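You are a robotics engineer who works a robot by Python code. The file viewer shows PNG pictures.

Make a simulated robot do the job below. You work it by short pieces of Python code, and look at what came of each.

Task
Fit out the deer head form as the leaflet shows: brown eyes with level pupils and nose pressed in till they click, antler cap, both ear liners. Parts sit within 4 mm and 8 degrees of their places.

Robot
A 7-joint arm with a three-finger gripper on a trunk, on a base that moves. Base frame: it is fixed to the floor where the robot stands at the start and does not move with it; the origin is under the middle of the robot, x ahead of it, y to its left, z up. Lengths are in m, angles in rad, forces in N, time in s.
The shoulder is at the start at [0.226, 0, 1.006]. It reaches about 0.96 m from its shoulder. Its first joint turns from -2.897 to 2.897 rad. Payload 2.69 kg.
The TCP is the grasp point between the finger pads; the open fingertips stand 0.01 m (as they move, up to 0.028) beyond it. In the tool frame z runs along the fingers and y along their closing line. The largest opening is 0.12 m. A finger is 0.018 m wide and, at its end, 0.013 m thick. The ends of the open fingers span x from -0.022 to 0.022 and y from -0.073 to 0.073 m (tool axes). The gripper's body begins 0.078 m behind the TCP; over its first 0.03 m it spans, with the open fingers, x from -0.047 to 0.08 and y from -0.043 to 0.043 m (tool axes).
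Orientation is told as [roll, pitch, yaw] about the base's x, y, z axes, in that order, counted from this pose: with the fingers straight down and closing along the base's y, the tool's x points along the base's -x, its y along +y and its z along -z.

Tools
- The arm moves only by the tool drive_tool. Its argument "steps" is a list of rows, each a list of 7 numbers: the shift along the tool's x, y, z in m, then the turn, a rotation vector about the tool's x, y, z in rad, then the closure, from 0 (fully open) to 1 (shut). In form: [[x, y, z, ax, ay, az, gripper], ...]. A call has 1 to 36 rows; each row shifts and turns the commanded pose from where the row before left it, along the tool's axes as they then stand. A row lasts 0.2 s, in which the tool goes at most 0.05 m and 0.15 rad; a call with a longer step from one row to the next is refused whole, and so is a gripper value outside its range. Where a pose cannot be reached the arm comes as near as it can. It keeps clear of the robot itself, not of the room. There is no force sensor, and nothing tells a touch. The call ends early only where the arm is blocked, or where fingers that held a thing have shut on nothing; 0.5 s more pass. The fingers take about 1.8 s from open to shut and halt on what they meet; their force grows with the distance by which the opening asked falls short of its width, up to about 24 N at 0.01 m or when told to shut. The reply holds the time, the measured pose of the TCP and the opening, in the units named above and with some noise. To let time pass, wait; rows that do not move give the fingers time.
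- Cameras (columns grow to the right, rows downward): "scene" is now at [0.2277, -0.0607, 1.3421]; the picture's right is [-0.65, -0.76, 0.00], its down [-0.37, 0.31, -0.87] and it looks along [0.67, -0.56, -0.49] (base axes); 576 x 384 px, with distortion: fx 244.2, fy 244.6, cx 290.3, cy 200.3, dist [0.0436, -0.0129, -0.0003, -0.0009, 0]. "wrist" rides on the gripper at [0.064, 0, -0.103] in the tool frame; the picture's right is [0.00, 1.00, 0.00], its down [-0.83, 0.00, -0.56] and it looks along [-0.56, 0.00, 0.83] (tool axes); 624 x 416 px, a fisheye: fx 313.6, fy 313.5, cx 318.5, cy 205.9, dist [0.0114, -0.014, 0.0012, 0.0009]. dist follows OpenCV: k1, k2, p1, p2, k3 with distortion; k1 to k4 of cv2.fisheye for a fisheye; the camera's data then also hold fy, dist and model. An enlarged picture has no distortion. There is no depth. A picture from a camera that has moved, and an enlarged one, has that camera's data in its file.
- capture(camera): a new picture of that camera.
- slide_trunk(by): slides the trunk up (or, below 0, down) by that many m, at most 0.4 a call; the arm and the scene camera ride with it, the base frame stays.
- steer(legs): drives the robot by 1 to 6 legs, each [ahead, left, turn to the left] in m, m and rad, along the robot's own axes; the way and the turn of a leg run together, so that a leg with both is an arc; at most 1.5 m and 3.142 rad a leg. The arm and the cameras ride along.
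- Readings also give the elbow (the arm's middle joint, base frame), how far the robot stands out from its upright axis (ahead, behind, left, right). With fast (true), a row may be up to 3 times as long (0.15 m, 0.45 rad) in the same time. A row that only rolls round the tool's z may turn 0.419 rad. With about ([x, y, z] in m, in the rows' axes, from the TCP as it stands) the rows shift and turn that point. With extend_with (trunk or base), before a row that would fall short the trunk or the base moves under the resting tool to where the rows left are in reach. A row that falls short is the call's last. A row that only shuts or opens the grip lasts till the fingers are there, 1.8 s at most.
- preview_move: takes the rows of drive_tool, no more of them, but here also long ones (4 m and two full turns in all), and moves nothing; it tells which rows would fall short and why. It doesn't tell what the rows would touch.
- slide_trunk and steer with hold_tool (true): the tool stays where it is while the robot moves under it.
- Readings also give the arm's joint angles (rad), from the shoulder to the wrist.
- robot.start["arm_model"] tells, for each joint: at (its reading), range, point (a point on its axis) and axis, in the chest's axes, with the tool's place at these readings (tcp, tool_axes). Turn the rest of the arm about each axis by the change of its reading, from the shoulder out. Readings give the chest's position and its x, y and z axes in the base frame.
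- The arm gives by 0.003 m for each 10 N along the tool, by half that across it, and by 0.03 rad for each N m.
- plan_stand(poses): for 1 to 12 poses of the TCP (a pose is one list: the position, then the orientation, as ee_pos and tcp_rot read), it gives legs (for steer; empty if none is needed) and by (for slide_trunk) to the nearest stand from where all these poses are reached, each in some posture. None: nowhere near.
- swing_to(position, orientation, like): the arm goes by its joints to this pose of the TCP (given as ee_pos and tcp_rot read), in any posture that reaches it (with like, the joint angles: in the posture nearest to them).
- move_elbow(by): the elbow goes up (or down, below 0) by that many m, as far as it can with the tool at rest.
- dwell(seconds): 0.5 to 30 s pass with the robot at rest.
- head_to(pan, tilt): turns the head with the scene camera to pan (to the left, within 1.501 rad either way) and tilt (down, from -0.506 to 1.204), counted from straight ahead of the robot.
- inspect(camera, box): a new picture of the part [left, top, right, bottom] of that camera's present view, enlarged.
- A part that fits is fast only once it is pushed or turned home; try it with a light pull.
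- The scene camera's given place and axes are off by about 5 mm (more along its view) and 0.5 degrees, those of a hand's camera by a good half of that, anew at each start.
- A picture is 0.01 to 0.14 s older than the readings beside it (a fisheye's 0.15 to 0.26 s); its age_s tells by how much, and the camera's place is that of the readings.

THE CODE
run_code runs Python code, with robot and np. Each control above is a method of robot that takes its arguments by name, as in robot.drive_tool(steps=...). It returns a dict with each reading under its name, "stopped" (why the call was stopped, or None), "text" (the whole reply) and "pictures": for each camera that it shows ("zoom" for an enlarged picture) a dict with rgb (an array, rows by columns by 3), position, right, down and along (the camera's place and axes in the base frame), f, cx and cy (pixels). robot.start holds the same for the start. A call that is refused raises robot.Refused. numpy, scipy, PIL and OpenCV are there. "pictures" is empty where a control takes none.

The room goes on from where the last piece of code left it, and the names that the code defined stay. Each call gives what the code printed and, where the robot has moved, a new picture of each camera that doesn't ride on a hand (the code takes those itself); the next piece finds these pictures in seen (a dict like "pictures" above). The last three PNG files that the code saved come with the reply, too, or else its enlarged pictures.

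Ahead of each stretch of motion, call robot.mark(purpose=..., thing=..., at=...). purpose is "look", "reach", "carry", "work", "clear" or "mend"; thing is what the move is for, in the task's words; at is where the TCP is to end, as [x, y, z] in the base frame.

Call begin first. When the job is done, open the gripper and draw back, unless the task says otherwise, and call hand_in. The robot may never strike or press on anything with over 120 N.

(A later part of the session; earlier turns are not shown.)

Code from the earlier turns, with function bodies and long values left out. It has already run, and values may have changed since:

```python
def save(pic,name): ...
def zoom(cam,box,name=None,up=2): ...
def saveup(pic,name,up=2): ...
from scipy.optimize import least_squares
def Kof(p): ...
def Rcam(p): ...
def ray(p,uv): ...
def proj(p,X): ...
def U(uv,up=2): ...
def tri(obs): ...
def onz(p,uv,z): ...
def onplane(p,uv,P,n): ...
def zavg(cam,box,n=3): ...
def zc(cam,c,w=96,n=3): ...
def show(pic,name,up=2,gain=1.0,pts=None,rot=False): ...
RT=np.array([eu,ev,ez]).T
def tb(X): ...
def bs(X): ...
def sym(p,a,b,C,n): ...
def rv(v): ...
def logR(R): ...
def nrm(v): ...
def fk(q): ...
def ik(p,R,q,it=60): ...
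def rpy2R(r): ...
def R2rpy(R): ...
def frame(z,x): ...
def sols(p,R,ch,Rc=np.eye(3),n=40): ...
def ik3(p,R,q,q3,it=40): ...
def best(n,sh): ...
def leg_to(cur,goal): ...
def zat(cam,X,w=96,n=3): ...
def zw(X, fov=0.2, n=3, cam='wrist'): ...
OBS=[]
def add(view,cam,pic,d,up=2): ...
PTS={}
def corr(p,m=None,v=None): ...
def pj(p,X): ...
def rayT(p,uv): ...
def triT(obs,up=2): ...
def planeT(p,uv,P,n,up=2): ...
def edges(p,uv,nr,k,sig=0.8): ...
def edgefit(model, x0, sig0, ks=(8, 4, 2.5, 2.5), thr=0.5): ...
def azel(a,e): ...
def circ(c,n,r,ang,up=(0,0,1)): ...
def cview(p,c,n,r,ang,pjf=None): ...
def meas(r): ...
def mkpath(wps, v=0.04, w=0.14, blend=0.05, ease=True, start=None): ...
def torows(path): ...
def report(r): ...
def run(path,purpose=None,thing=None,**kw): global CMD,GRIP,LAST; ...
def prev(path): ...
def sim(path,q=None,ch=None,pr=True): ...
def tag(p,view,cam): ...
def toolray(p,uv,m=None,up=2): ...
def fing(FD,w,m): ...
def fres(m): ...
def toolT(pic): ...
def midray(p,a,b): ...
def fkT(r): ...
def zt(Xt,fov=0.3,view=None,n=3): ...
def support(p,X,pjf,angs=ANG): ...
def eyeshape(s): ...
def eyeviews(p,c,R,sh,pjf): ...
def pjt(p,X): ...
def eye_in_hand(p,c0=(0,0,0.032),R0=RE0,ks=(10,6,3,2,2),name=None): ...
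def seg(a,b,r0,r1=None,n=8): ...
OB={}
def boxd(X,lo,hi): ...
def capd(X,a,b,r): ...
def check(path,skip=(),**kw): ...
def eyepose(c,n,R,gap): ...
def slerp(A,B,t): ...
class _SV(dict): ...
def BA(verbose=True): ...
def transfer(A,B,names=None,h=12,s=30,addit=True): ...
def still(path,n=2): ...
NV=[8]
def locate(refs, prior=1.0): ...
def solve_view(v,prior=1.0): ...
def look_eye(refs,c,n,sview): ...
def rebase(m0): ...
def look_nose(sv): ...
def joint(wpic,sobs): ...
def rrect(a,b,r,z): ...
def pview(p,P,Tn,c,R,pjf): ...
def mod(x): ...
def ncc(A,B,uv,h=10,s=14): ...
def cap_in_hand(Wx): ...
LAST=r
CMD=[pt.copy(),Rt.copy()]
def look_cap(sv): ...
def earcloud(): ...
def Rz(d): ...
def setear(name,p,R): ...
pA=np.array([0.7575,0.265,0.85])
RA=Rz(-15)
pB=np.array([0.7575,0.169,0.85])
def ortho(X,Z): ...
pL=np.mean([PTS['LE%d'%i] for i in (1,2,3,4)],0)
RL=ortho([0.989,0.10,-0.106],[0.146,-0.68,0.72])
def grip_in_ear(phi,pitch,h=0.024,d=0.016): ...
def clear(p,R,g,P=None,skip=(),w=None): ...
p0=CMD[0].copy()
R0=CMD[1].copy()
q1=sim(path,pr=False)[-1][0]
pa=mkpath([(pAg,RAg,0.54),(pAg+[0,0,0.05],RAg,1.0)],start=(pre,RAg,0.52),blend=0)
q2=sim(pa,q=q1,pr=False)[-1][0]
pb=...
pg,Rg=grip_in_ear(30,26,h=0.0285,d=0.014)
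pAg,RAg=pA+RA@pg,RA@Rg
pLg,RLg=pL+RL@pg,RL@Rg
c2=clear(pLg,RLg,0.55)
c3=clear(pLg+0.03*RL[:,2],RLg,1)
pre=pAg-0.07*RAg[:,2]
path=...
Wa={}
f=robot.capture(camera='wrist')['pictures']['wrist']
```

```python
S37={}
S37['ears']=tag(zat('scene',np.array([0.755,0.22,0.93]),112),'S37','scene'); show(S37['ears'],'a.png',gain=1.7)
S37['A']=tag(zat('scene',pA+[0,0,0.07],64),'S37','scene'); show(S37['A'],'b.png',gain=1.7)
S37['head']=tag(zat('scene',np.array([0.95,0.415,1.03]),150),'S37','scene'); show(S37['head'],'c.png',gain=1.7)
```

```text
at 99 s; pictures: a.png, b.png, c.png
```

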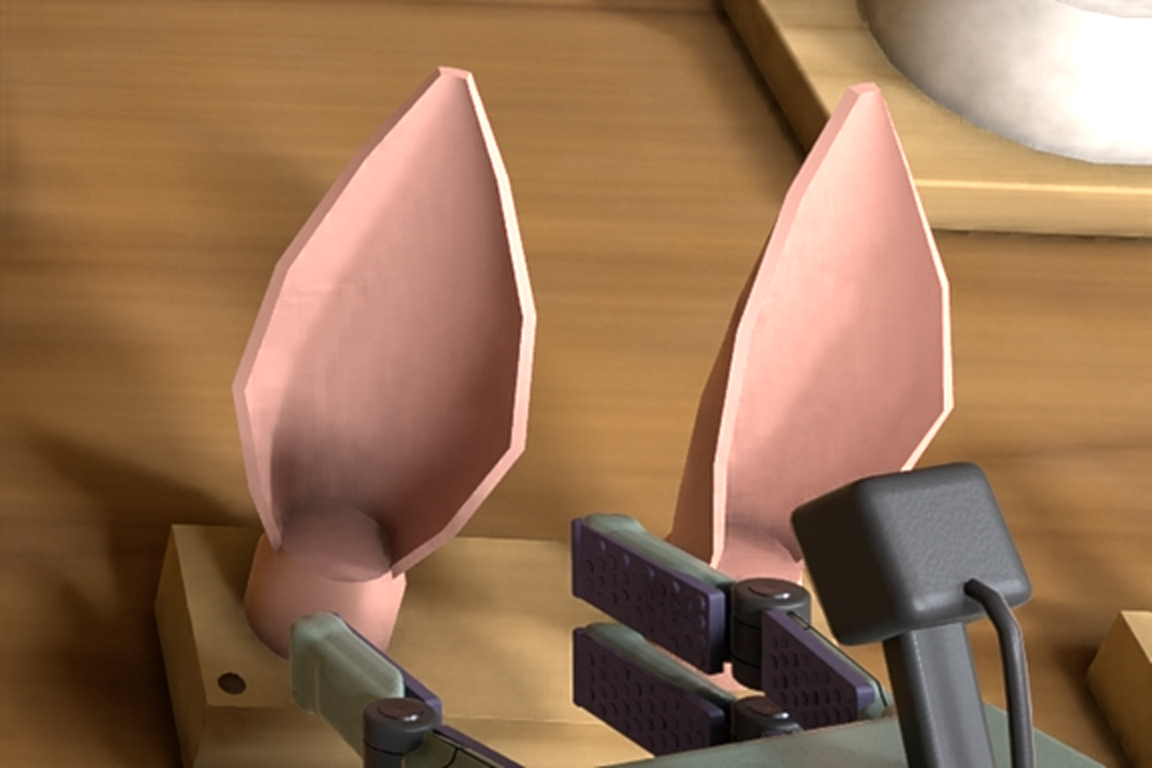

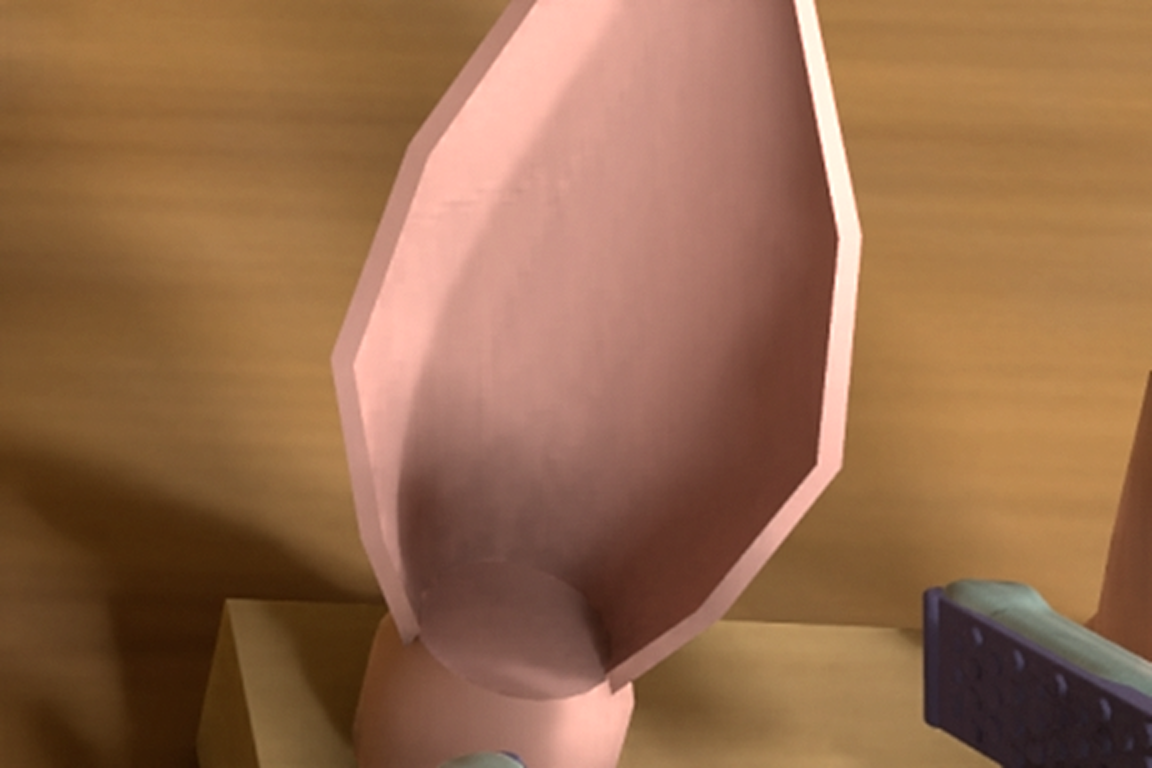

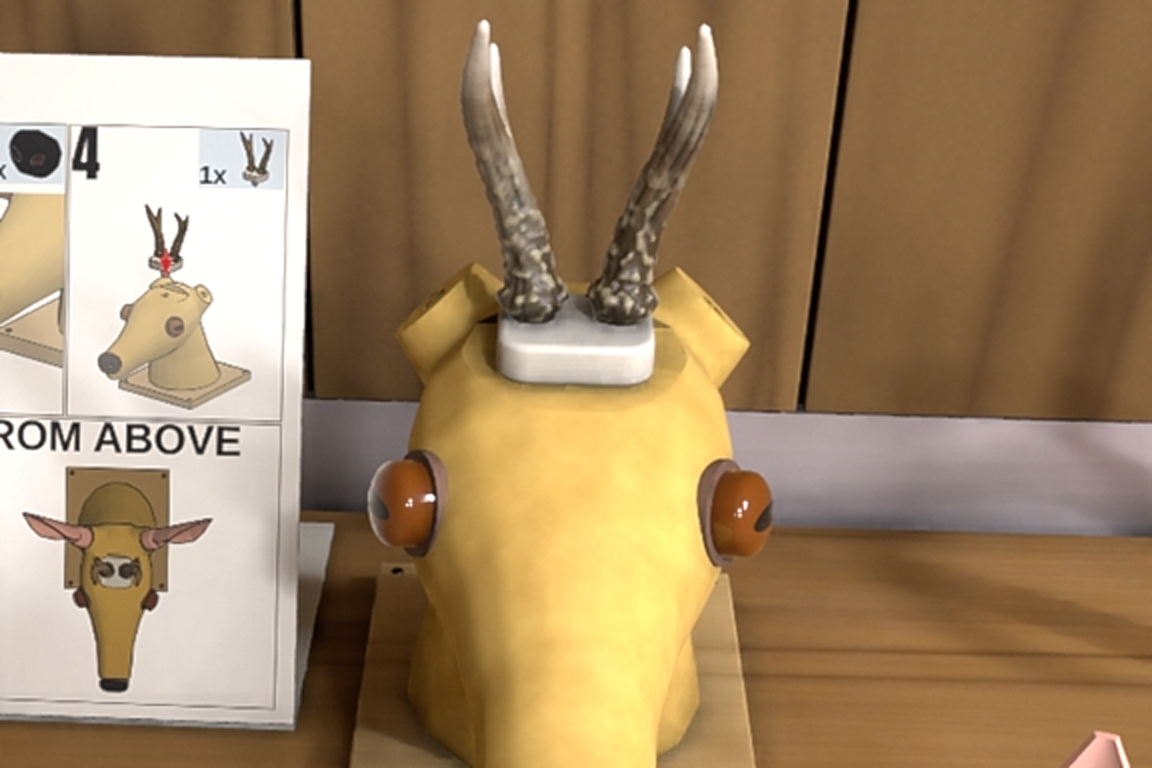

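```python
add('W37','wrist',Wa['ear'],{'A_l':(458,458)})
add('W37','wrist',Wa['base'],{'earS1':(309,910),'earC1':(213,957),'A_rb':(756,695),'A_r':(1051,232)})
add('S37','scene',S37['A'],{'A_l':(331,360),'A_r':(842,468),'A_rb':(612,695),'earC3':(226,599)})
add('S37','scene',S37['ears'],{'B_r':(954,405),'earS1':(231,683),'earC1':(207,706)})
BA(['A_l','A_r','A_rb','B_r','earS1','earC1','earC3','LE1','LE2','LE3','LE4','RE1','RE2','RE3','RE4'])
EO=[]
def eo(e,pic,d):
    for k,uv in d.items(): EO.append((e,pic,k,U(uv,2)))
eo('A',Wa['ear'],dict(l2o=(458,458),l2i=(470,460),r3o=(789,345),r3i=(768,347),l3o=(481,268)))
eo('A',Wa['base'],dict(l1o=(287,338),l1i=(322,345),r2o=(1051,232),r2i=(1000,217),r0o=(756,695),l0o=(457,570),r1i=(817,553)))
eo('A',S37['A'],dict(l2o=(331,360),l2i=(353,365),r2o=(842,468),r2i=(817,463),l3o=(408,147),l3i=(428,156),r3o=(862,235),r3i=(838,238),r0o=(612,695),l0o=(403,643),r1i=(697,611),r1o=(717,621),l1o=(360,540)))
eo('A',S37['ears'],dict(l5o=(439,67),r5o=(472,73)))
eo('B',S37['ears'],dict(r2o=(954,405),r3o=(949,283),l2o=(713,465),l3o=(738,325),l5o=(849,88),r5o=(879,89)))
eo('B',Wa['ear'],dict(l3o=(1093,383)))
mp={'A_l':('A','l2o'),'A_r':('A','r2o'),'A_rb':('A','r0o'),'B_r':('B','r2o'),'B_rb':('B','r0o'),'B_l':('B','l2o'),'B_lb':('B','l0o'),'A_t':('A','c5o'),'B_t':('B','c5o')}
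for o in OBS:
    if o[3] in mp and o[0] not in('W37','S37'): EO.append((mp[o[3]][0],o[2],mp[o[3]][1],o[4]))
CO=[('A',Wa['base'],0,uv) for uv in [(470,852),(500,885),(550,915),(600,927),(650,930),(700,923),(750,903),(790,875),(820,835)]]+[('A',Wa['base'],1,uv) for uv in [(474,575),(490,620),(520,650),(570,675),(645,688),(700,681),(745,664)]]+[('A',S37['A'],1,uv) for uv in [(421,635),(450,673),(490,692),(535,698),(580,692),(606,680)]]
VN=['0o','1o','1i','2o','2i','3o','3i','5o']
V0=np.array([[-.006,.015,.026],[-.008,.024,.045],[-.008,.021,.045],[-.012,.032,.08],[-.011,.03,.08],[-.005,.028,.11],[-.005,.026,.11],[.013,.003,.16]])
def vtx(V,k):
    v=V[VN.index(k[1:])].copy(); v[1]*={'l':1,'r':-1,'c':0}[k[0]]; return v
CP={id(o[1]):corr(o[1]) for o in EO}
def unp(x): return x[:24].reshape(8,3),{'A':(x[24:27],rv(np.r_[x[27:29],0])@rv(np.r_[0,0,x[29]])),'B':(x[30:33],rv(np.r_[x[33:35],0])@rv(np.r_[0,0,x[35]]))},x[36:39]
def res(x):
    V,PO,c=unp(x); o=[]
    for e,pic,k,uv in EO:
        X=PO[e][0]+PO[e][1]@vtx(V,k); o+=list((proj(CP[id(pic)],bs(X))[0]-uv)/(0.8 if k[0]!='c' else 3))
    for e,pic,l,uv in CO:
        P=PO[e][0]+PO[e][1][:,2]*c[2]*l; o.append((np.linalg.norm(planeT(pic,uv,P,PO[e][1][:,2])-P)-c[l])/0.0002)
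    o+=[x[27]/0.005,x[28]/0.005,x[33]/0.005,x[34]/0.005,(x[26]-0.8505)/0.0005,(x[32]-x[26])/0.0003,(V[1,2]-V[2,2])/1e-4,(V[3,2]-V[4,2])/1e-4,(V[5,2]-V[6,2])/1e-4]
    return np.array(o)
s=least_squares(res,np.r_[V0.ravel(),pA,0,0,np.radians(-15),pB,0,0,np.radians(19.5),0.018,0.014,0.03],x_scale=0.001,loss='soft_l1',f_scale=1.5)
EV,PO,ec=unp(s.x); print(dict(zip(VN,EV.round(4))),ec); print(s.x[24:27],np.degrees(s.x[27:30]),s.x[30:33],np.degrees(s.x[33:36])); print(np.sqrt(np.mean(s.fun**2)))
e=np.linalg.norm(s.fun[:2*len(EO)].reshape(-1,2),axis=1); print([(EO[i][0],EO[i][1]['view'],EO[i][2],e[i].round(1)) for i in np.argsort(-e)[:8]])
pt,Rt=toolT(Wa['base']); print('tool',pt-CMD[0],logR(Rt@CMD[1].T))
```

```text
cost 199.2 dof 480 scene [ 0.0009 -0.0028 -0.0027  0.0009 -0.0002 -0.0051] wrist [-0.0026 -0.0018  0.0024 -0.0043  0.0026  0.0053] sd [0.0002 0.0003 0.0004 0.0007 0.0007 0.0008]
worst [('W0', 'trayS2', 0.69), ('S37', 'B_r', 0.67), ('S0', 'A_rb', 0.66), ('S1', 'hFR', 0.66), ('S13', 'trayC4', 0.58)]
earS1 [0.7346 0.289  0.8515] [0.0004 0.0005 0.0006]
earC1 [0.7277 0.2958 0.8511] [0.0005 0.0005 0.0006]
earC3 [0.7868 0.2957 0.8517] [0.0005 0.0009 0.0009]
A_l [0.7532 0.2983 0.9316] [0.0005 0.0006 0.0006]
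A_r [0.7366 0.2358 0.9317] [0.0005 0.0007 0.0006]
A_rb [0.7471 0.2521 0.8771] [0.0005 0.0006 0.0007]
B_r [0.757  0.1332 0.9309] [0.0005 0.001  0.0008]
LE1 [1.0254 0.3642 1.037 ] [0.0003 0.0004 0.0004]
LE2 [1.0386 0.3629 1.033 ] [0.0003 0.0004 0.0004]
LE3 [1.0384 0.3576 1.0281] [0.0003 0.0004 0.0004]
LE4 [1.025  0.3535 1.0271] [0.0004 0.0004 0.0004]
RE1 [1.025  0.4669 1.0373] [0.0003 0.0004 0.0004]
RE2 [1.0386 0.4682 1.0331] [0.0003 0.0003 0.0004]
RE3 [1.0384 0.4733 1.0283] [0.0003 0.0004 0.0004]
RE4 [1.025  0.4776 1.0272] [0.0003 0.0004 0.0004]
{'0o': array([-0.0068,  0.0141,  0.0256]), '1o': array([-0.0134,  0.0234,  0.05  ]), '1i': array([-0.0129,  0.0206,  0.0501]), '2o': array([-0.0124,  0.0324,  0.08  ]), '2i': array([-0.0126,  0.0294,  0.08  ]), '3o': array([-0.0021,  0.0282,  0.11  ]), '3i': array([-0.0037,  0.0255,  0.11  ]), '5o': array([0.0141, 0.0036, 0.1595])} [0.0179 0.0143 0.028 ]
[0.7571 0.2641 0.8516] [  0.1196   0.0187 -14.8792] [0.7577 0.168  0.8516] [ 0.1412 -0.0753 19.4581]
1.0268918501256723
[('B', 'W37', 'l3o', np.float64(4.4)), ('B', 'S37', 'r5o', np.float64(4.1)), ('A', 'W37', 'l3o', np.float64(3.6)), ('A', 'S37', 'l0o', np.float64(2.4)), ('A', 'W37', 'r1i', np.float64(2.3)), ('B', 'S37', 'l2o', np.float64(2.3)), ('B', 'S1', 'l0o', np.float64(2.1)), ('A', 'W37', 'l1i', np.float64(2.0))]
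tool [-0.0007  0.0005  0.0001] [-0.0001 -0.0017  0.0007]
at 99 s; pictures: none, as the robot has not moved
```

```python
pA=PO['A'][0].copy(); RA=Rz(-14.9); pB=PO['B'][0].copy(); RB=Rz(19.45)
def earcloud():
    P=[]
    for h,r_ in [(0,.018),(.006,.018),(.012,.018),(.018,.018),(.023,.016),(.028,.0143)]:
        for a in np.linspace(0,2*np.pi,20,endpoint=False): P.append([r_*np.cos(a),r_*np.sin(a),h])
    H=[0.026,0.05,0.08,0.11,0.138,0.16]
    for h in np.linspace(0.028,0.16,34):
        hw=np.interp(h,H,[0.015,0.0237,0.0324,0.0282,0.017,0.0036]); xe=np.interp(h,H,[-0.0068,-0.0134,-0.0124,-0.002,0.008,0.014]); xb=np.interp(h,[0.026,0.05,0.16],[0.015,0.017,0.018])
        for a in np.linspace(-np.pi/2,np.pi/2,13): P.append([xe+(xb-xe)*np.cos(a),hw*np.sin(a),h])
    return np.array(P)
EC=earcloud(); setear('earA',pA,RA); setear('earB',pB,RB)
CMD=[pt,Rt]
pg,Rg=grip_in_ear(30,26,h=0.0295,d=0.014); Rg=Rg@rv(np.array([0,0,np.radians(2)])); pg=pg-0.001*Rg[:,1]
pAg,RAg=pA+RA@pg,RA@Rg
path=mkpath([(pAg-0.04*RAg[:,2],RAg,0.53),(pAg,RAg,0.53)],v=0.022,blend=0.015); check(path)
r=run(still(path),'reach','ear liner')
Wb={'ear':tag(zw(pA+[0,0,0.04],0.6),'W38','wrist')}; NV[0]=39
EVA=np.array([vtx(EV,s_+k) for k in VN if k[1]=='o' for s_ in 'lr'])
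show(Wb['ear'],'a.png',gain=1.6,pts=pj(Wb['ear'],np.r_[EVA,EC[:20]]@RA.T+pA))
sb=tag(zat('scene',pA+[0,-0.03,0.05],100),'S38','scene'); show(sb,'b.png',gain=1.7)
pt,Rt=toolT(Wb['ear']); print('tool',pt-CMD[0],logR(Rt@CMD[1].T))
```

```text
[0.692 0.248 0.912]  [ 1.92  0.79 -1.15  2.46 -1.86  1.27 -0.02] el [0.23 0.17 0.76] [('earA', 0.011, 'fing'), ('earB', 0.021, 'fing')]
[0.708 0.252 0.905]  [ 1.88  0.78 -1.17  2.44 -1.91  1.26  0.01] el [0.24 0.17 0.76] [('earA', 0.007, 'fing'), ('earB', 0.015, 'knuck')]
[0.724 0.256 0.898]  [ 1.84  0.78 -1.19  2.41 -1.95  1.24  0.02] el [0.25 0.17 0.76] [('earA', 0.006, 'fing'), ('earB', 0.013, 'knuck')]
[0.739 0.26  0.89 ]  [ 1.81  0.77 -1.21  2.39 -2.    1.22  0.02] el [0.26 0.17 0.76] [('earA', 0.004, 'fing'), ('earB', 0.013, 'knuck')]
[0.745 0.262 0.887]  [ 1.79  0.77 -1.22  2.38 -2.01  1.21  0.03] el [0.27 0.17 0.75] [('earA', 0.004, 'fing'), ('earB', 0.013, 'knuck')]
t 100.5 stopped None | tcp [0.7469 0.2622 0.8893] err mm [2.2 0.4 2. ] mrad [-0.1  1.8 -5.5] grip 0.0559 
  q [1.787, 0.773, -1.213, 2.379, -2.023, 1.213, 0.035] elbow [0.2681 0.1694 0.7572] chest [0.1932 0.4301 1.0044]
tool [0.0005 0.0011 0.0017] [-0.0037  0.0009 -0.0029]
at 101 s; pictures: scene, a.png, b.png
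```

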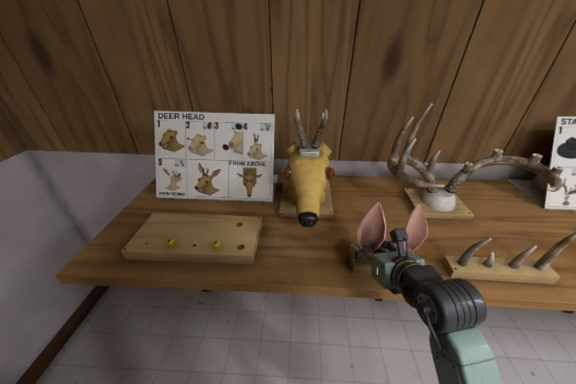

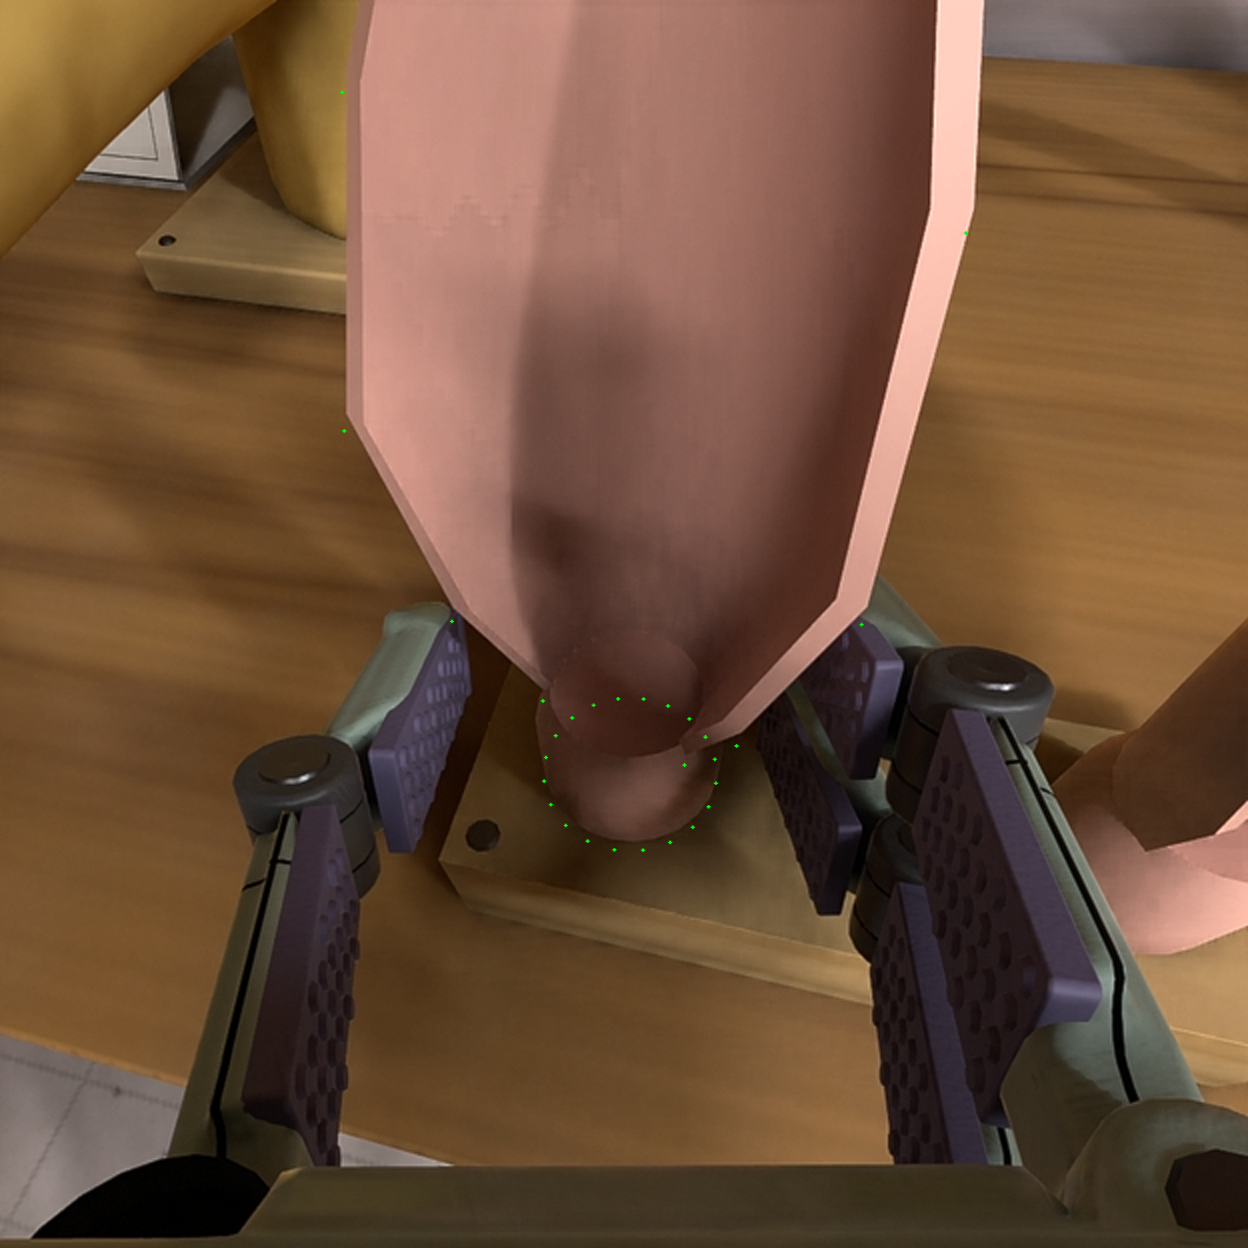

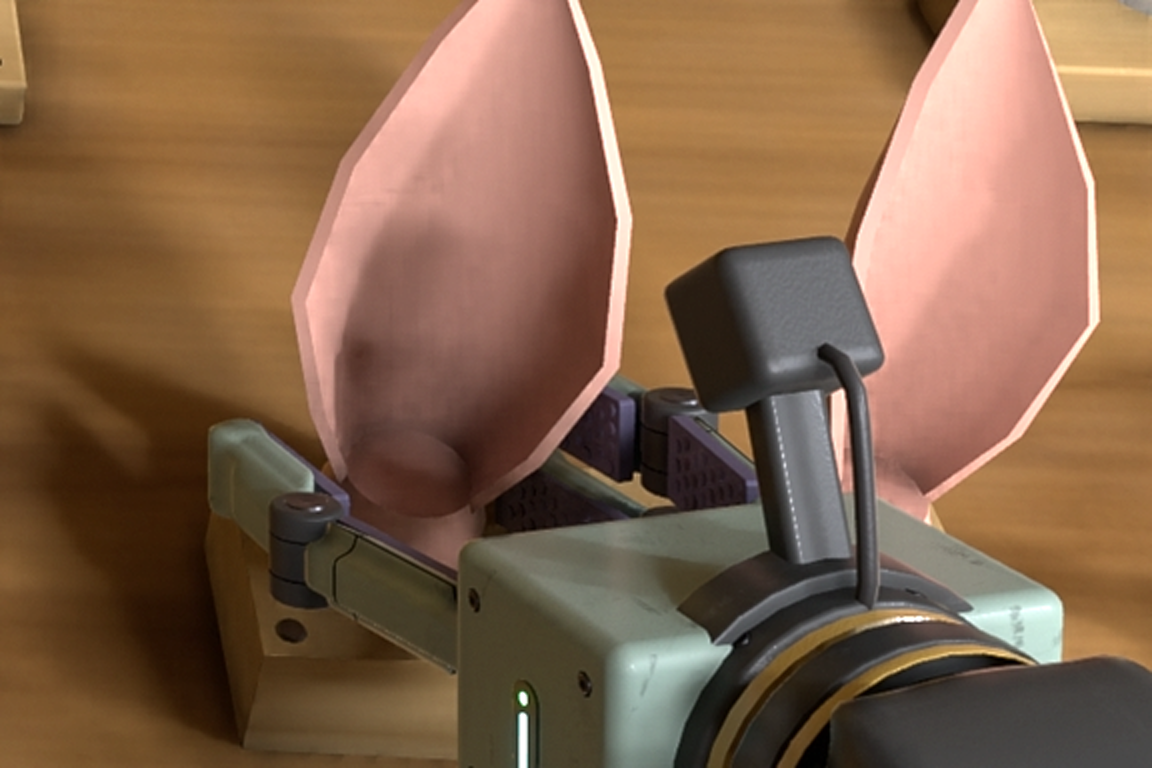

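```python
add('W38','wrist',Wb['ear'],{'earS1':(483,835),'earC1':(440,859),'A_rb':(687,757),'A_r':(867,607),'A_l':(347,413)})
BA(['A_l','A_r','A_rb','earS1'])
eo('A',Wb['ear'],dict(l2o=(347,413),l2i=(364,423),r2o=(867,607),r2i=(837,598),r3o=(974,209),r3i=(930,210),l1o=(453,606),l1i=(470,611),r0o=(687,757),r1o=(739,735),r1i=(718,724),l3i=(361,76)))
CP={id(o[1]):corr(o[1]) for o in EO}
s=least_squares(res,s.x,x_scale=0.001,loss='soft_l1',f_scale=1.5); sE=s; resE=res
EV,PO,ec=unp(s.x); print(dict(zip(VN,EV.round(4))),ec); print(s.x[24:27],np.degrees(s.x[27:30]),s.x[30:33],np.degrees(s.x[33:36])); print(np.sqrt(np.mean(s.fun**2)))
pA=PO['A'][0].copy(); pB=PO['B'][0].copy(); pAg=pA+RA@pg
pt,Rt=toolT(Wb['ear']); print('target-tool in tool axes mm',Rt.T@(pAg-pt)*1e3,logR(Rt.T@RAg))
```

```text
cost 207.4 dof 490 scene [ 0.0009 -0.0031 -0.0026  0.0007 -0.0002 -0.0052] wrist [-0.0026 -0.0017  0.0024 -0.0042  0.0026  0.0051] sd [0.0002 0.0003 0.0004 0.0007 0.0007 0.0008]
worst [('W0', 'trayS2', 0.74), ('S37', 'B_r', 0.69), ('S0', 'A_rb', 0.66), ('S1', 'hFR', 0.66), ('S1', 'A_rb', 0.59)]
earS1 [0.7347 0.2891 0.8517] [0.0004 0.0004 0.0005]
A_l [0.7535 0.2983 0.9318] [0.0004 0.0005 0.0005]
A_r [0.7368 0.2359 0.9318] [0.0004 0.0006 0.0006]
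A_rb [0.7469 0.2521 0.8774] [0.0004 0.0005 0.0006]
{'0o': array([-0.0067,  0.0141,  0.0256]), '1o': array([-0.0134,  0.0234,  0.05  ]), '1i': array([-0.0129,  0.0206,  0.05  ]), '2o': array([-0.0123,  0.0324,  0.0799]), '2i': array([-0.0125,  0.0294,  0.08  ]), '3o': array([-0.0021,  0.0282,  0.1098]), '3i': array([-0.0035,  0.0254,  0.1098]), '5o': array([0.0142, 0.0036, 0.1595])} [0.0179 0.0142 0.028 ]
[0.7571 0.2642 0.8518] [  0.113    0.02   -15.0628] [0.7578 0.1681 0.8518] [ 0.1341 -0.0705 19.4831]
1.0334479436614858
target-tool in tool axes mm [-0.1563  1.1908  0.4152] [0.0037 0.002  0.0021]
at 101 s; pictures: none, as the robot has not moved
```

```python
CMD=[pt,Rt]
r=run([(pAg,Rt,0.58),(pAg,Rt,0.63),(pAg,Rt,1.0)],'reach','ear liner')
Wc={'ear':tag(zw(pA+[0,0,0.04],0.6),'W39','wrist')}; NV[0]=40
show(Wc['ear'],'a.png',gain=1.6)
sb=tag(zat('scene',pA+[0,-0.03,0.05],100),'S39','scene'); show(sb,'b.png',gain=1.7)
```

```text
t 101.6 stopped None | tcp [0.7452 0.2624 0.8877] err mm [0.5 0.6 0.2] mrad [ 3.8  0.6 -2.2] grip 0.0402 
  q [1.791, 0.771, -1.215, 2.377, -2.021, 1.211, 0.03] elbow [0.2697 0.1708 0.755 ] chest [0.1932 0.4301 1.0044]
at 102 s; pictures: scene, a.png, b.png
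```

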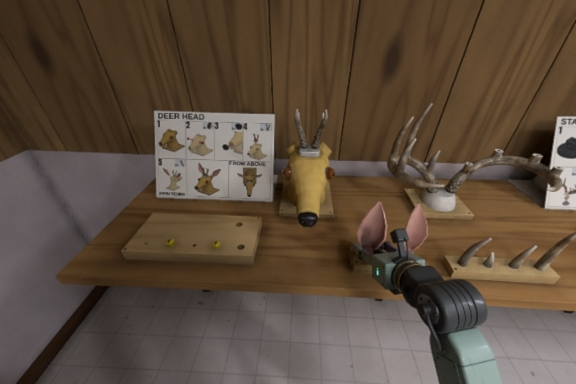

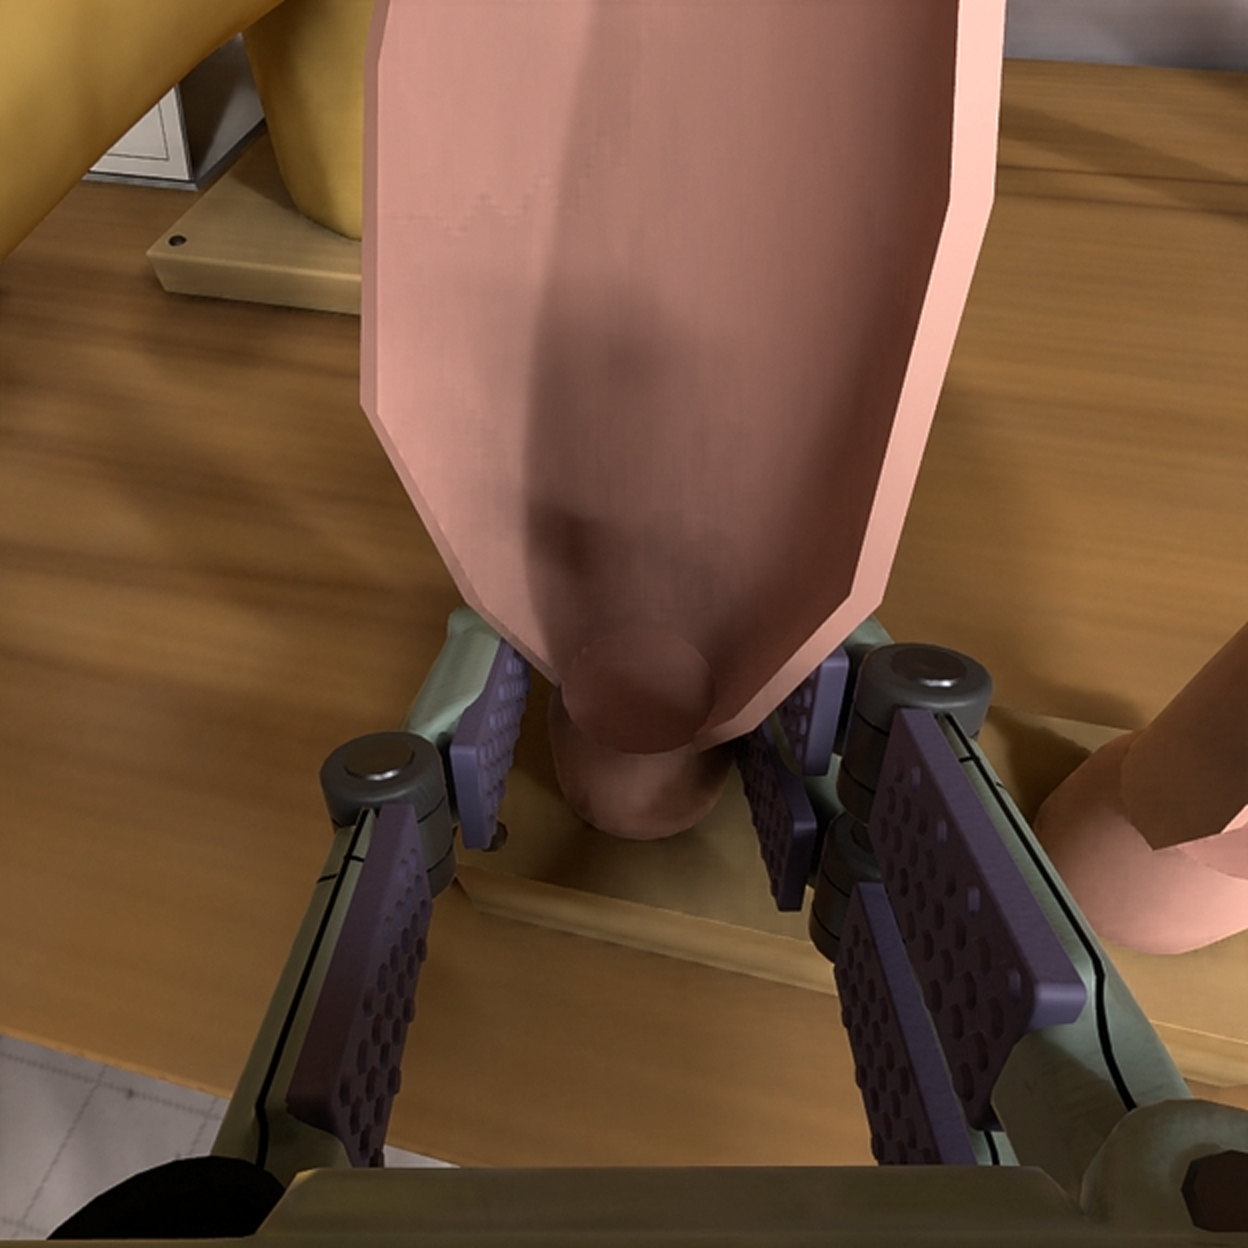

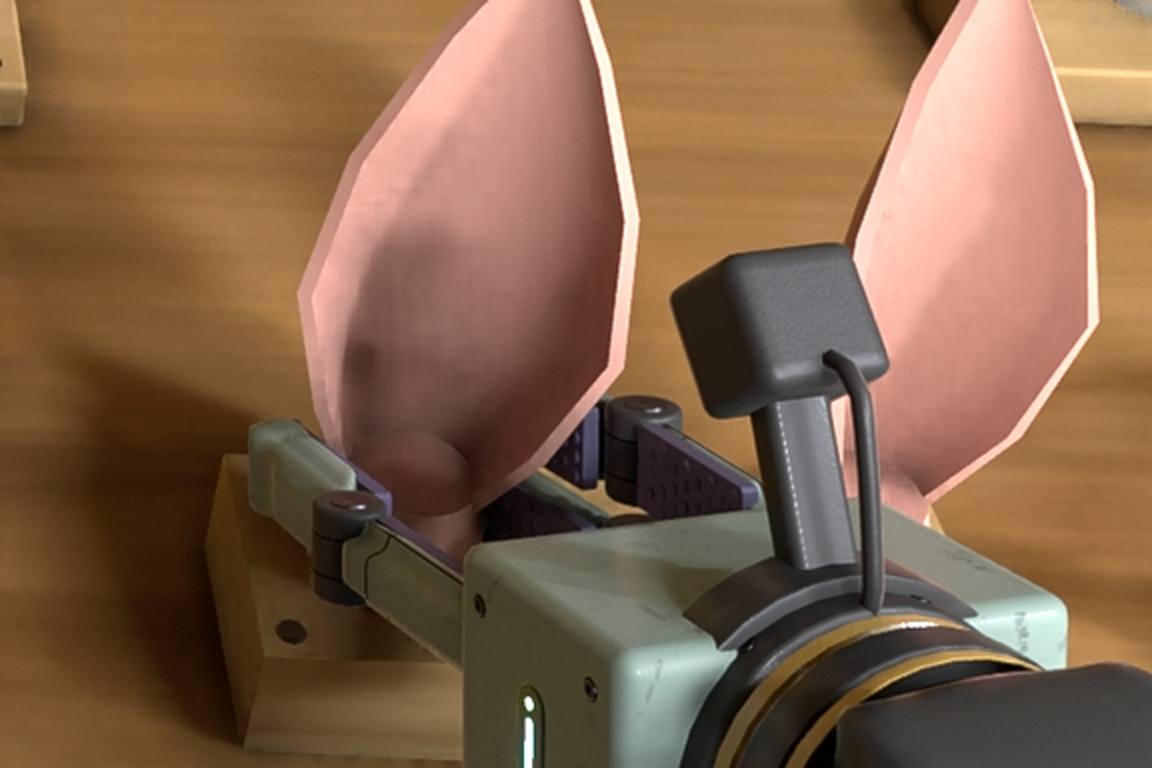

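```python
pLg,RLg=pL+RL@pg,RL@Rg
lift=mkpath([(CMD[0]+[0,0,0.04],None,1.0)],v=0.014)
check(lift,skip=('earA',)); q2=sim(lift,pr=False)[-1][0]
for dz in (0.15,0.2):
    ch=tb(LAST['chest position'])+[0,0,dz]; st=(lift[-1][0]+[0,0,dz],CMD[1],1.0)
    pb=mkpath([(pLg+0.035*RL[:,2]-0.09*RL[:,0]+[0,0,0.01],RLg,1.0),(pLg+0.03*RL[:,2],RLg,1.0),(pLg,RLg,1.0)],start=st,blend=0.02)
    print(dz); check(pb,q=q2,ch=ch,skip=('earA',))
for dz in np.arange(0.04,0.2,0.02): print(clear(CMD[0]+[0,0,dz],CMD[1],0.66)['earB'],end=' ')
```

```text
[0.745 0.262 0.893]  [ 1.78  0.79 -1.2   2.38 -2.01  1.22  0.04] el [0.27 0.17 0.76] [('earB', 0.019, 'prox'), ('head', 0.105, 'fing')]
[0.745 0.262 0.903]  [ 1.76  0.81 -1.17  2.38 -2.    1.22  0.07] el [0.27 0.16 0.77] [('earB', 0.019, 'prox'), ('head', 0.101, 'fing')]
[0.745 0.262 0.913]  [ 1.74  0.84 -1.14  2.38 -1.98  1.23  0.09] el [0.28 0.15 0.77] [('earB', 0.02, 'prox'), ('head', 0.098, 'fing')]
[0.745 0.262 0.924]  [ 1.72  0.86 -1.11  2.38 -1.97  1.24  0.11] el [0.28 0.14 0.78] [('earB', 0.02, 'prox'), ('head', 0.096, 'fing')]
[0.745 0.262 0.927]  [ 1.72  0.87 -1.11  2.38 -1.96  1.24  0.12] el [0.28 0.14 0.79] [('earB', 0.02, 'prox'), ('head', 0.095, 'fing')]
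0.15
[0.76  0.265 1.079]  [ 1.67  0.88 -1.09  2.32 -1.92  1.21  0.12] el [0.3  0.14 0.94] [('earB', 0.069, 'knuck'), ('head', 0.139, 'fing')]
[0.79  0.27  1.082]  [ 1.58  0.89 -1.06  2.21 -1.84  1.16  0.12] el [0.32 0.14 0.94] [('earB', 0.07, 'prox'), ('head', 0.131, 'fing')]
[0.821 0.276 1.086]  [ 1.49  0.89 -1.03  2.08 -1.75  1.11  0.1 ] el [0.35 0.14 0.94] [('earB', 0.069, 'body'), ('head', 0.123, 'fing')]
[0.851 0.281 1.089]  [ 1.4   0.9  -0.99  1.96 -1.65  1.07  0.06] el [0.37 0.14 0.95] [('earB', 0.067, 'body'), ('ant', 0.115, 'fing')]
[0.882 0.286 1.093]  [ 1.31  0.91 -0.95  1.82 -1.54  1.03  0.02] el [0.4  0.15 0.95] [('earB', 0.066, 'body'), ('ant', 0.089, 'fing')]
[0.912 0.292 1.096]  [ 1.21  0.92 -0.91  1.68 -1.42  1.01 -0.04] el [0.43 0.16 0.95] [('ant', 0.065, 'fing'), ('earB', 0.07, 'box')]
[0.946 0.298 1.097]  [ 1.1   0.94 -0.86  1.52 -1.32  1.   -0.12] el [0.46 0.17 0.96] [('ant', 0.047, 'fing'), ('earB', 0.06, 'j6')]
[0.981 0.303 1.089]  [ 1.01  0.98 -0.84  1.38 -1.28  0.98 -0.19] el [0.48 0.18 0.97] [('ant', 0.033, 'fing'), ('earB', 0.04, 'fore')]
[1.016 0.308 1.079]  [ 0.91  1.02 -0.81  1.23 -1.25  0.97 -0.28] el [0.51 0.19 0.99] [('earB', 0.023, 'fore'), ('head', 0.025, 'fing')]
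[1.028 0.321 1.064]  [ 0.87  1.01 -0.81  1.2  -1.25  0.95 -0.31] el [0.52 0.2  0.98] [('head', 0.006, 'fing'), ('earB', 0.007, 'fore')]
[1.026 0.33  1.054]  [ 0.88  0.99 -0.82  1.22 -1.26  0.93 -0.31] el [0.51 0.21 0.98] [('head', -0.005, 'fing'), ('earB', -0.001, 'fore')]
0.2
[0.76  0.265 1.125]  [ 1.68  0.87 -1.1   2.32 -1.93  1.21  0.11] el [0.29 0.14 0.98] [('earB', 0.103, 'fing'), ('head', 0.173, 'fing')]
[0.79  0.27  1.121]  [ 1.6   0.86 -1.08  2.21 -1.85  1.15  0.09] el [0.32 0.15 0.98] [('earB', 0.102, 'knuck'), ('ant', 0.159, 'fing')]
[0.821 0.276 1.116]  [ 1.52  0.85 -1.06  2.08 -1.76  1.1   0.06] el [0.34 0.15 0.98] [('earB', 0.097, 'body'), ('ant', 0.132, 'fing')]
[0.851 0.281 1.112]  [ 1.43  0.85 -1.03  1.95 -1.66  1.05  0.01] el [0.36 0.15 0.98] [('earB', 0.088, 'body'), ('ant', 0.106, 'fing')]
[0.882 0.286 1.108]  [ 1.34  0.85 -1.    1.82 -1.55  1.02 -0.05] el [0.39 0.16 0.98] [('earB', 0.08, 'body'), ('ant', 0.083, 'fing')]
[0.912 0.292 1.103]  [ 1.23  0.86 -0.95  1.67 -1.42  0.99 -0.13] el [0.42 0.17 0.98] [('ant', 0.063, 'fing'), ('earB', 0.077, 'box')]
[0.946 0.298 1.098]  [ 1.12  0.87 -0.9   1.5  -1.3   0.99 -0.22] el [0.45 0.18 0.99] [('ant', 0.047, 'fing'), ('earB', 0.061, 'j6')]
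[0.981 0.303 1.089]  [ 1.02  0.92 -0.87  1.35 -1.26  0.97 -0.3 ] el [0.47 0.19 1.  ] [('ant', 0.033, 'fing'), ('head', 0.043, 'fing')]
[1.016 0.308 1.079]  [ 0.91  0.96 -0.84  1.19 -1.22  0.96 -0.38] el [0.5  0.2  1.02] [('head', 0.025, 'fing'), ('earB', 0.031, 'fore')]
[1.028 0.321 1.064]  [ 0.87  0.95 -0.84  1.15 -1.21  0.94 -0.42] el [0.51 0.21 1.02] [('head', 0.006, 'fing'), ('earB', 0.016, 'fore')]
[1.026 0.33  1.054]  [ 0.88  0.93 -0.85  1.17 -1.22  0.92 -0.42] el [0.51 0.21 1.01] [('head', -0.005, 'fing'), ('earB', 0.008, 'fore')]
(0.02, 'prox') (0.021, 'knuck') (0.023, 'knuck') (0.026, 'knuck') (0.033, 'knuck') (0.041, 'knuck') (0.051, 'fing') (0.06, 'fing')
at 102 s; pictures: none, as the robot has not moved
```

```python
def elbow_sim(q,p,R,by,ch=None):
    Rc=RT.T@np.array(LAST['chest axes']).T; ch=tb(LAST['chest position']) if ch is None else ch
    ez_=lambda q:(fk(q)[2]@Rc.T+ch)[3][2]
    z1=ez_(q)+by
    for _ in range(400):
        p0_,R0_=fk(q)[:2]; J=np.zeros((6,7))
        for i in range(7):
            d=np.zeros(7); d[i]=1e-5; a,b=fk(q+d)[:2]; J[:,i]=np.r_[a-p0_,logR(b@R0_.T)]/1e-5
        n=np.linalg.svd(J)[2][-1]
        if (ez_(q+n*1e-3)-ez_(q))*by<0: n=-n
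        q,_ok=ik(Rc.T@(p-ch),Rc.T@R,q+n*0.02)
        if (ez_(q)-z1)*by>0: break
    return q
mid=(np.array([0.80,0.275,1.085]),slerp(CMD[1],RLg,0.45),1.0)
up=mkpath([(CMD[0]+[0,0,0.035],None,1.0)],v=0.014,ease=False)
up=[(CMD[0]+[0,0,z],CMD[1],1.0) for z in (0.004,0.012,0.024,0.04)]
up+=mkpath([(CMD[0]+[0.005,0.006,0.16],slerp(CMD[1],RLg,0.1),1.0),mid],start=up[-1],v=0.04)
check(up,skip=('earA',)); q2=sim(up,pr=False)[-1][0]
for by in (0.2,0.25):
    q3=elbow_sim(q2,mid[0],mid[1],by); print(by,q3)
    pb=mkpath([(pLg+0.035*RL[:,2]-0.09*RL[:,0]+[0,0,0.005],RLg,1.0),(pLg+0.03*RL[:,2],RLg,1.0),(pLg,RLg,1.0)],start=mid,blend=0.02)
    check(pb,q=q3,skip=('earA','head'))
```

```text
[0.745 0.262 0.891]  [ 1.78  0.78 -1.2   2.38 -2.01  1.22  0.04] el [0.27 0.17 0.76] [('earB', 0.019, 'prox'), ('head', 0.105, 'fing')]
[0.745 0.262 0.899]  [ 1.77  0.8  -1.18  2.38 -2.    1.22  0.06] el [0.27 0.16 0.76] [('earB', 0.019, 'prox'), ('head', 0.102, 'fing')]
[0.745 0.262 0.911]  [ 1.74  0.83 -1.15  2.38 -1.98  1.23  0.08] el [0.28 0.15 0.77] [('earB', 0.019, 'prox'), ('head', 0.098, 'fing')]
[0.745 0.262 0.927]  [ 1.72  0.87 -1.1   2.38 -1.96  1.24  0.12] el [0.28 0.14 0.79] [('earB', 0.02, 'prox'), ('head', 0.095, 'fing')]
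[0.745 0.263 0.945]  [ 1.69  0.91 -1.06  2.37 -1.92  1.25  0.15] el [0.29 0.13 0.8 ] [('earB', 0.024, 'prox'), ('head', 0.093, 'fing')]
[0.747 0.264 0.979]  [ 1.63  1.   -0.97  2.34 -1.85  1.26  0.21] el [0.3  0.12 0.83] [('earB', 0.03, 'knuck'), ('head', 0.096, 'fing')]
[0.749 0.266 1.013]  [ 1.58  1.07 -0.9   2.3  -1.78  1.27  0.26] el [0.32 0.1  0.85] [('earB', 0.041, 'knuck'), ('head', 0.104, 'fing')]
[0.759 0.269 1.046]  [ 1.52  1.14 -0.83  2.22 -1.7   1.27  0.3 ] el [0.34 0.09 0.88] [('earB', 0.054, 'knuck'), ('head', 0.116, 'fing')]
[0.778 0.272 1.069]  [ 1.45  1.17 -0.79  2.12 -1.62  1.24  0.31] el [0.36 0.09 0.89] [('earB', 0.061, 'prox'), ('head', 0.125, 'fing')]
[0.793 0.274 1.08 ]  [ 1.41  1.17 -0.78  2.05 -1.57  1.22  0.31] el [0.37 0.1  0.89] [('earB', 0.066, 'prox'), ('head', 0.129, 'fing')]
[0.8   0.275 1.085]  [ 1.38  1.17 -0.77  2.02 -1.55  1.21  0.3 ] el [0.38 0.1  0.89] [('earB', 0.069, 'prox'), ('head', 0.132, 'fing')]
0.2 [ 1.7519  1.7855 -1.2725  2.0159 -0.8537  0.5451 -0.0229]
[0.819 0.278 1.086]  [ 1.68  1.75 -1.28  1.95 -0.83  0.56 -0.04] el [0.29 0.08 1.08] [('earB', 0.064, 'body'), ('ant', 0.143, 'fing')]
[0.858 0.284 1.089]  [ 1.55  1.67 -1.29  1.82 -0.78  0.6  -0.07] el [0.34 0.07 1.05] [('earB', 0.06, 'body'), ('ant', 0.108, 'fing')]
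[0.897 0.29  1.091]  [ 1.42  1.6  -1.27  1.67 -0.72  0.65 -0.12] el [0.38 0.08 1.03] [('earB', 0.061, 'body'), ('ant', 0.077, 'fing')]
[0.936 0.296 1.093]  [ 1.28  1.54 -1.24  1.51 -0.67  0.7  -0.17] el [0.43 0.09 1.  ] [('ant', 0.052, 'fing'), ('earB', 0.058, 'j6')]
[0.975 0.302 1.087]  [ 1.17  1.52 -1.23  1.37 -0.66  0.73 -0.21] el [0.46 0.11 1.  ] [('ant', 0.034, 'fing'), ('earB', 0.051, 'fore')]
[1.013 0.307 1.079]  [ 1.05  1.52 -1.23  1.21 -0.66  0.76 -0.27] el [0.5  0.13 1.  ] [('earB', 0.033, 'fore'), ('big', 0.036, 'body')]
[1.028 0.321 1.064]  [ 1.01  1.5  -1.24  1.19 -0.67  0.74 -0.29] el [0.51 0.14 0.99] [('earB', 0.013, 'fore'), ('big', 0.033, 'body')]
[1.026 0.33  1.054]  [ 1.02  1.49 -1.25  1.23 -0.68  0.71 -0.28] el [0.51 0.14 0.99] [('earB', 0.004, 'fore'), ('ant', 0.034, 'knuck')]
0.25 [ 1.7929  1.9367 -1.3595  2.0159 -0.531   0.4448 -0.2768]
[0.819 0.278 1.086]  [ 1.72  1.9  -1.38  1.95 -0.51  0.47 -0.28] el [0.28 0.09 1.13] [('earB', 0.064, 'body'), ('ant', 0.143, 'fing')]
[0.858 0.284 1.089]  [ 1.58  1.82 -1.39  1.82 -0.47  0.51 -0.3 ] el [0.32 0.08 1.1 ] [('earB', 0.06, 'body'), ('ant', 0.108, 'fing')]
[0.897 0.29  1.091]  [ 1.45  1.73 -1.39  1.67 -0.43  0.57 -0.32] el [0.37 0.08 1.07] [('earB', 0.061, 'body'), ('ant', 0.077, 'fing')]
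[0.936 0.296 1.093]  [ 1.32  1.66 -1.38  1.51 -0.39  0.63 -0.34] el [0.42 0.09 1.04] [('ant', 0.052, 'fing'), ('earB', 0.058, 'j6')]
[0.975 0.302 1.087]  [ 1.2   1.64 -1.38  1.37 -0.39  0.67 -0.37] el [0.46 0.11 1.04] [('ant', 0.034, 'fing'), ('earB', 0.054, 'j6')]
[1.013 0.307 1.079]  [ 1.08  1.63 -1.38  1.21 -0.39  0.7  -0.41] el [0.49 0.13 1.03] [('big', 0.036, 'body'), ('earB', 0.041, 'fore')]
[1.028 0.321 1.064]  [ 1.04  1.61 -1.39  1.19 -0.4   0.69 -0.43] el [0.51 0.14 1.02] [('earB', 0.022, 'fore'), ('big', 0.033, 'body')]
[1.026 0.33  1.054]  [ 1.05  1.59 -1.4   1.23 -0.41  0.65 -0.43] el [0.5  0.14 1.02] [('earB', 0.013, 'fore'), ('ant', 0.034, 'knuck')]
at 102 s; pictures: none, as the robot has not moved
```

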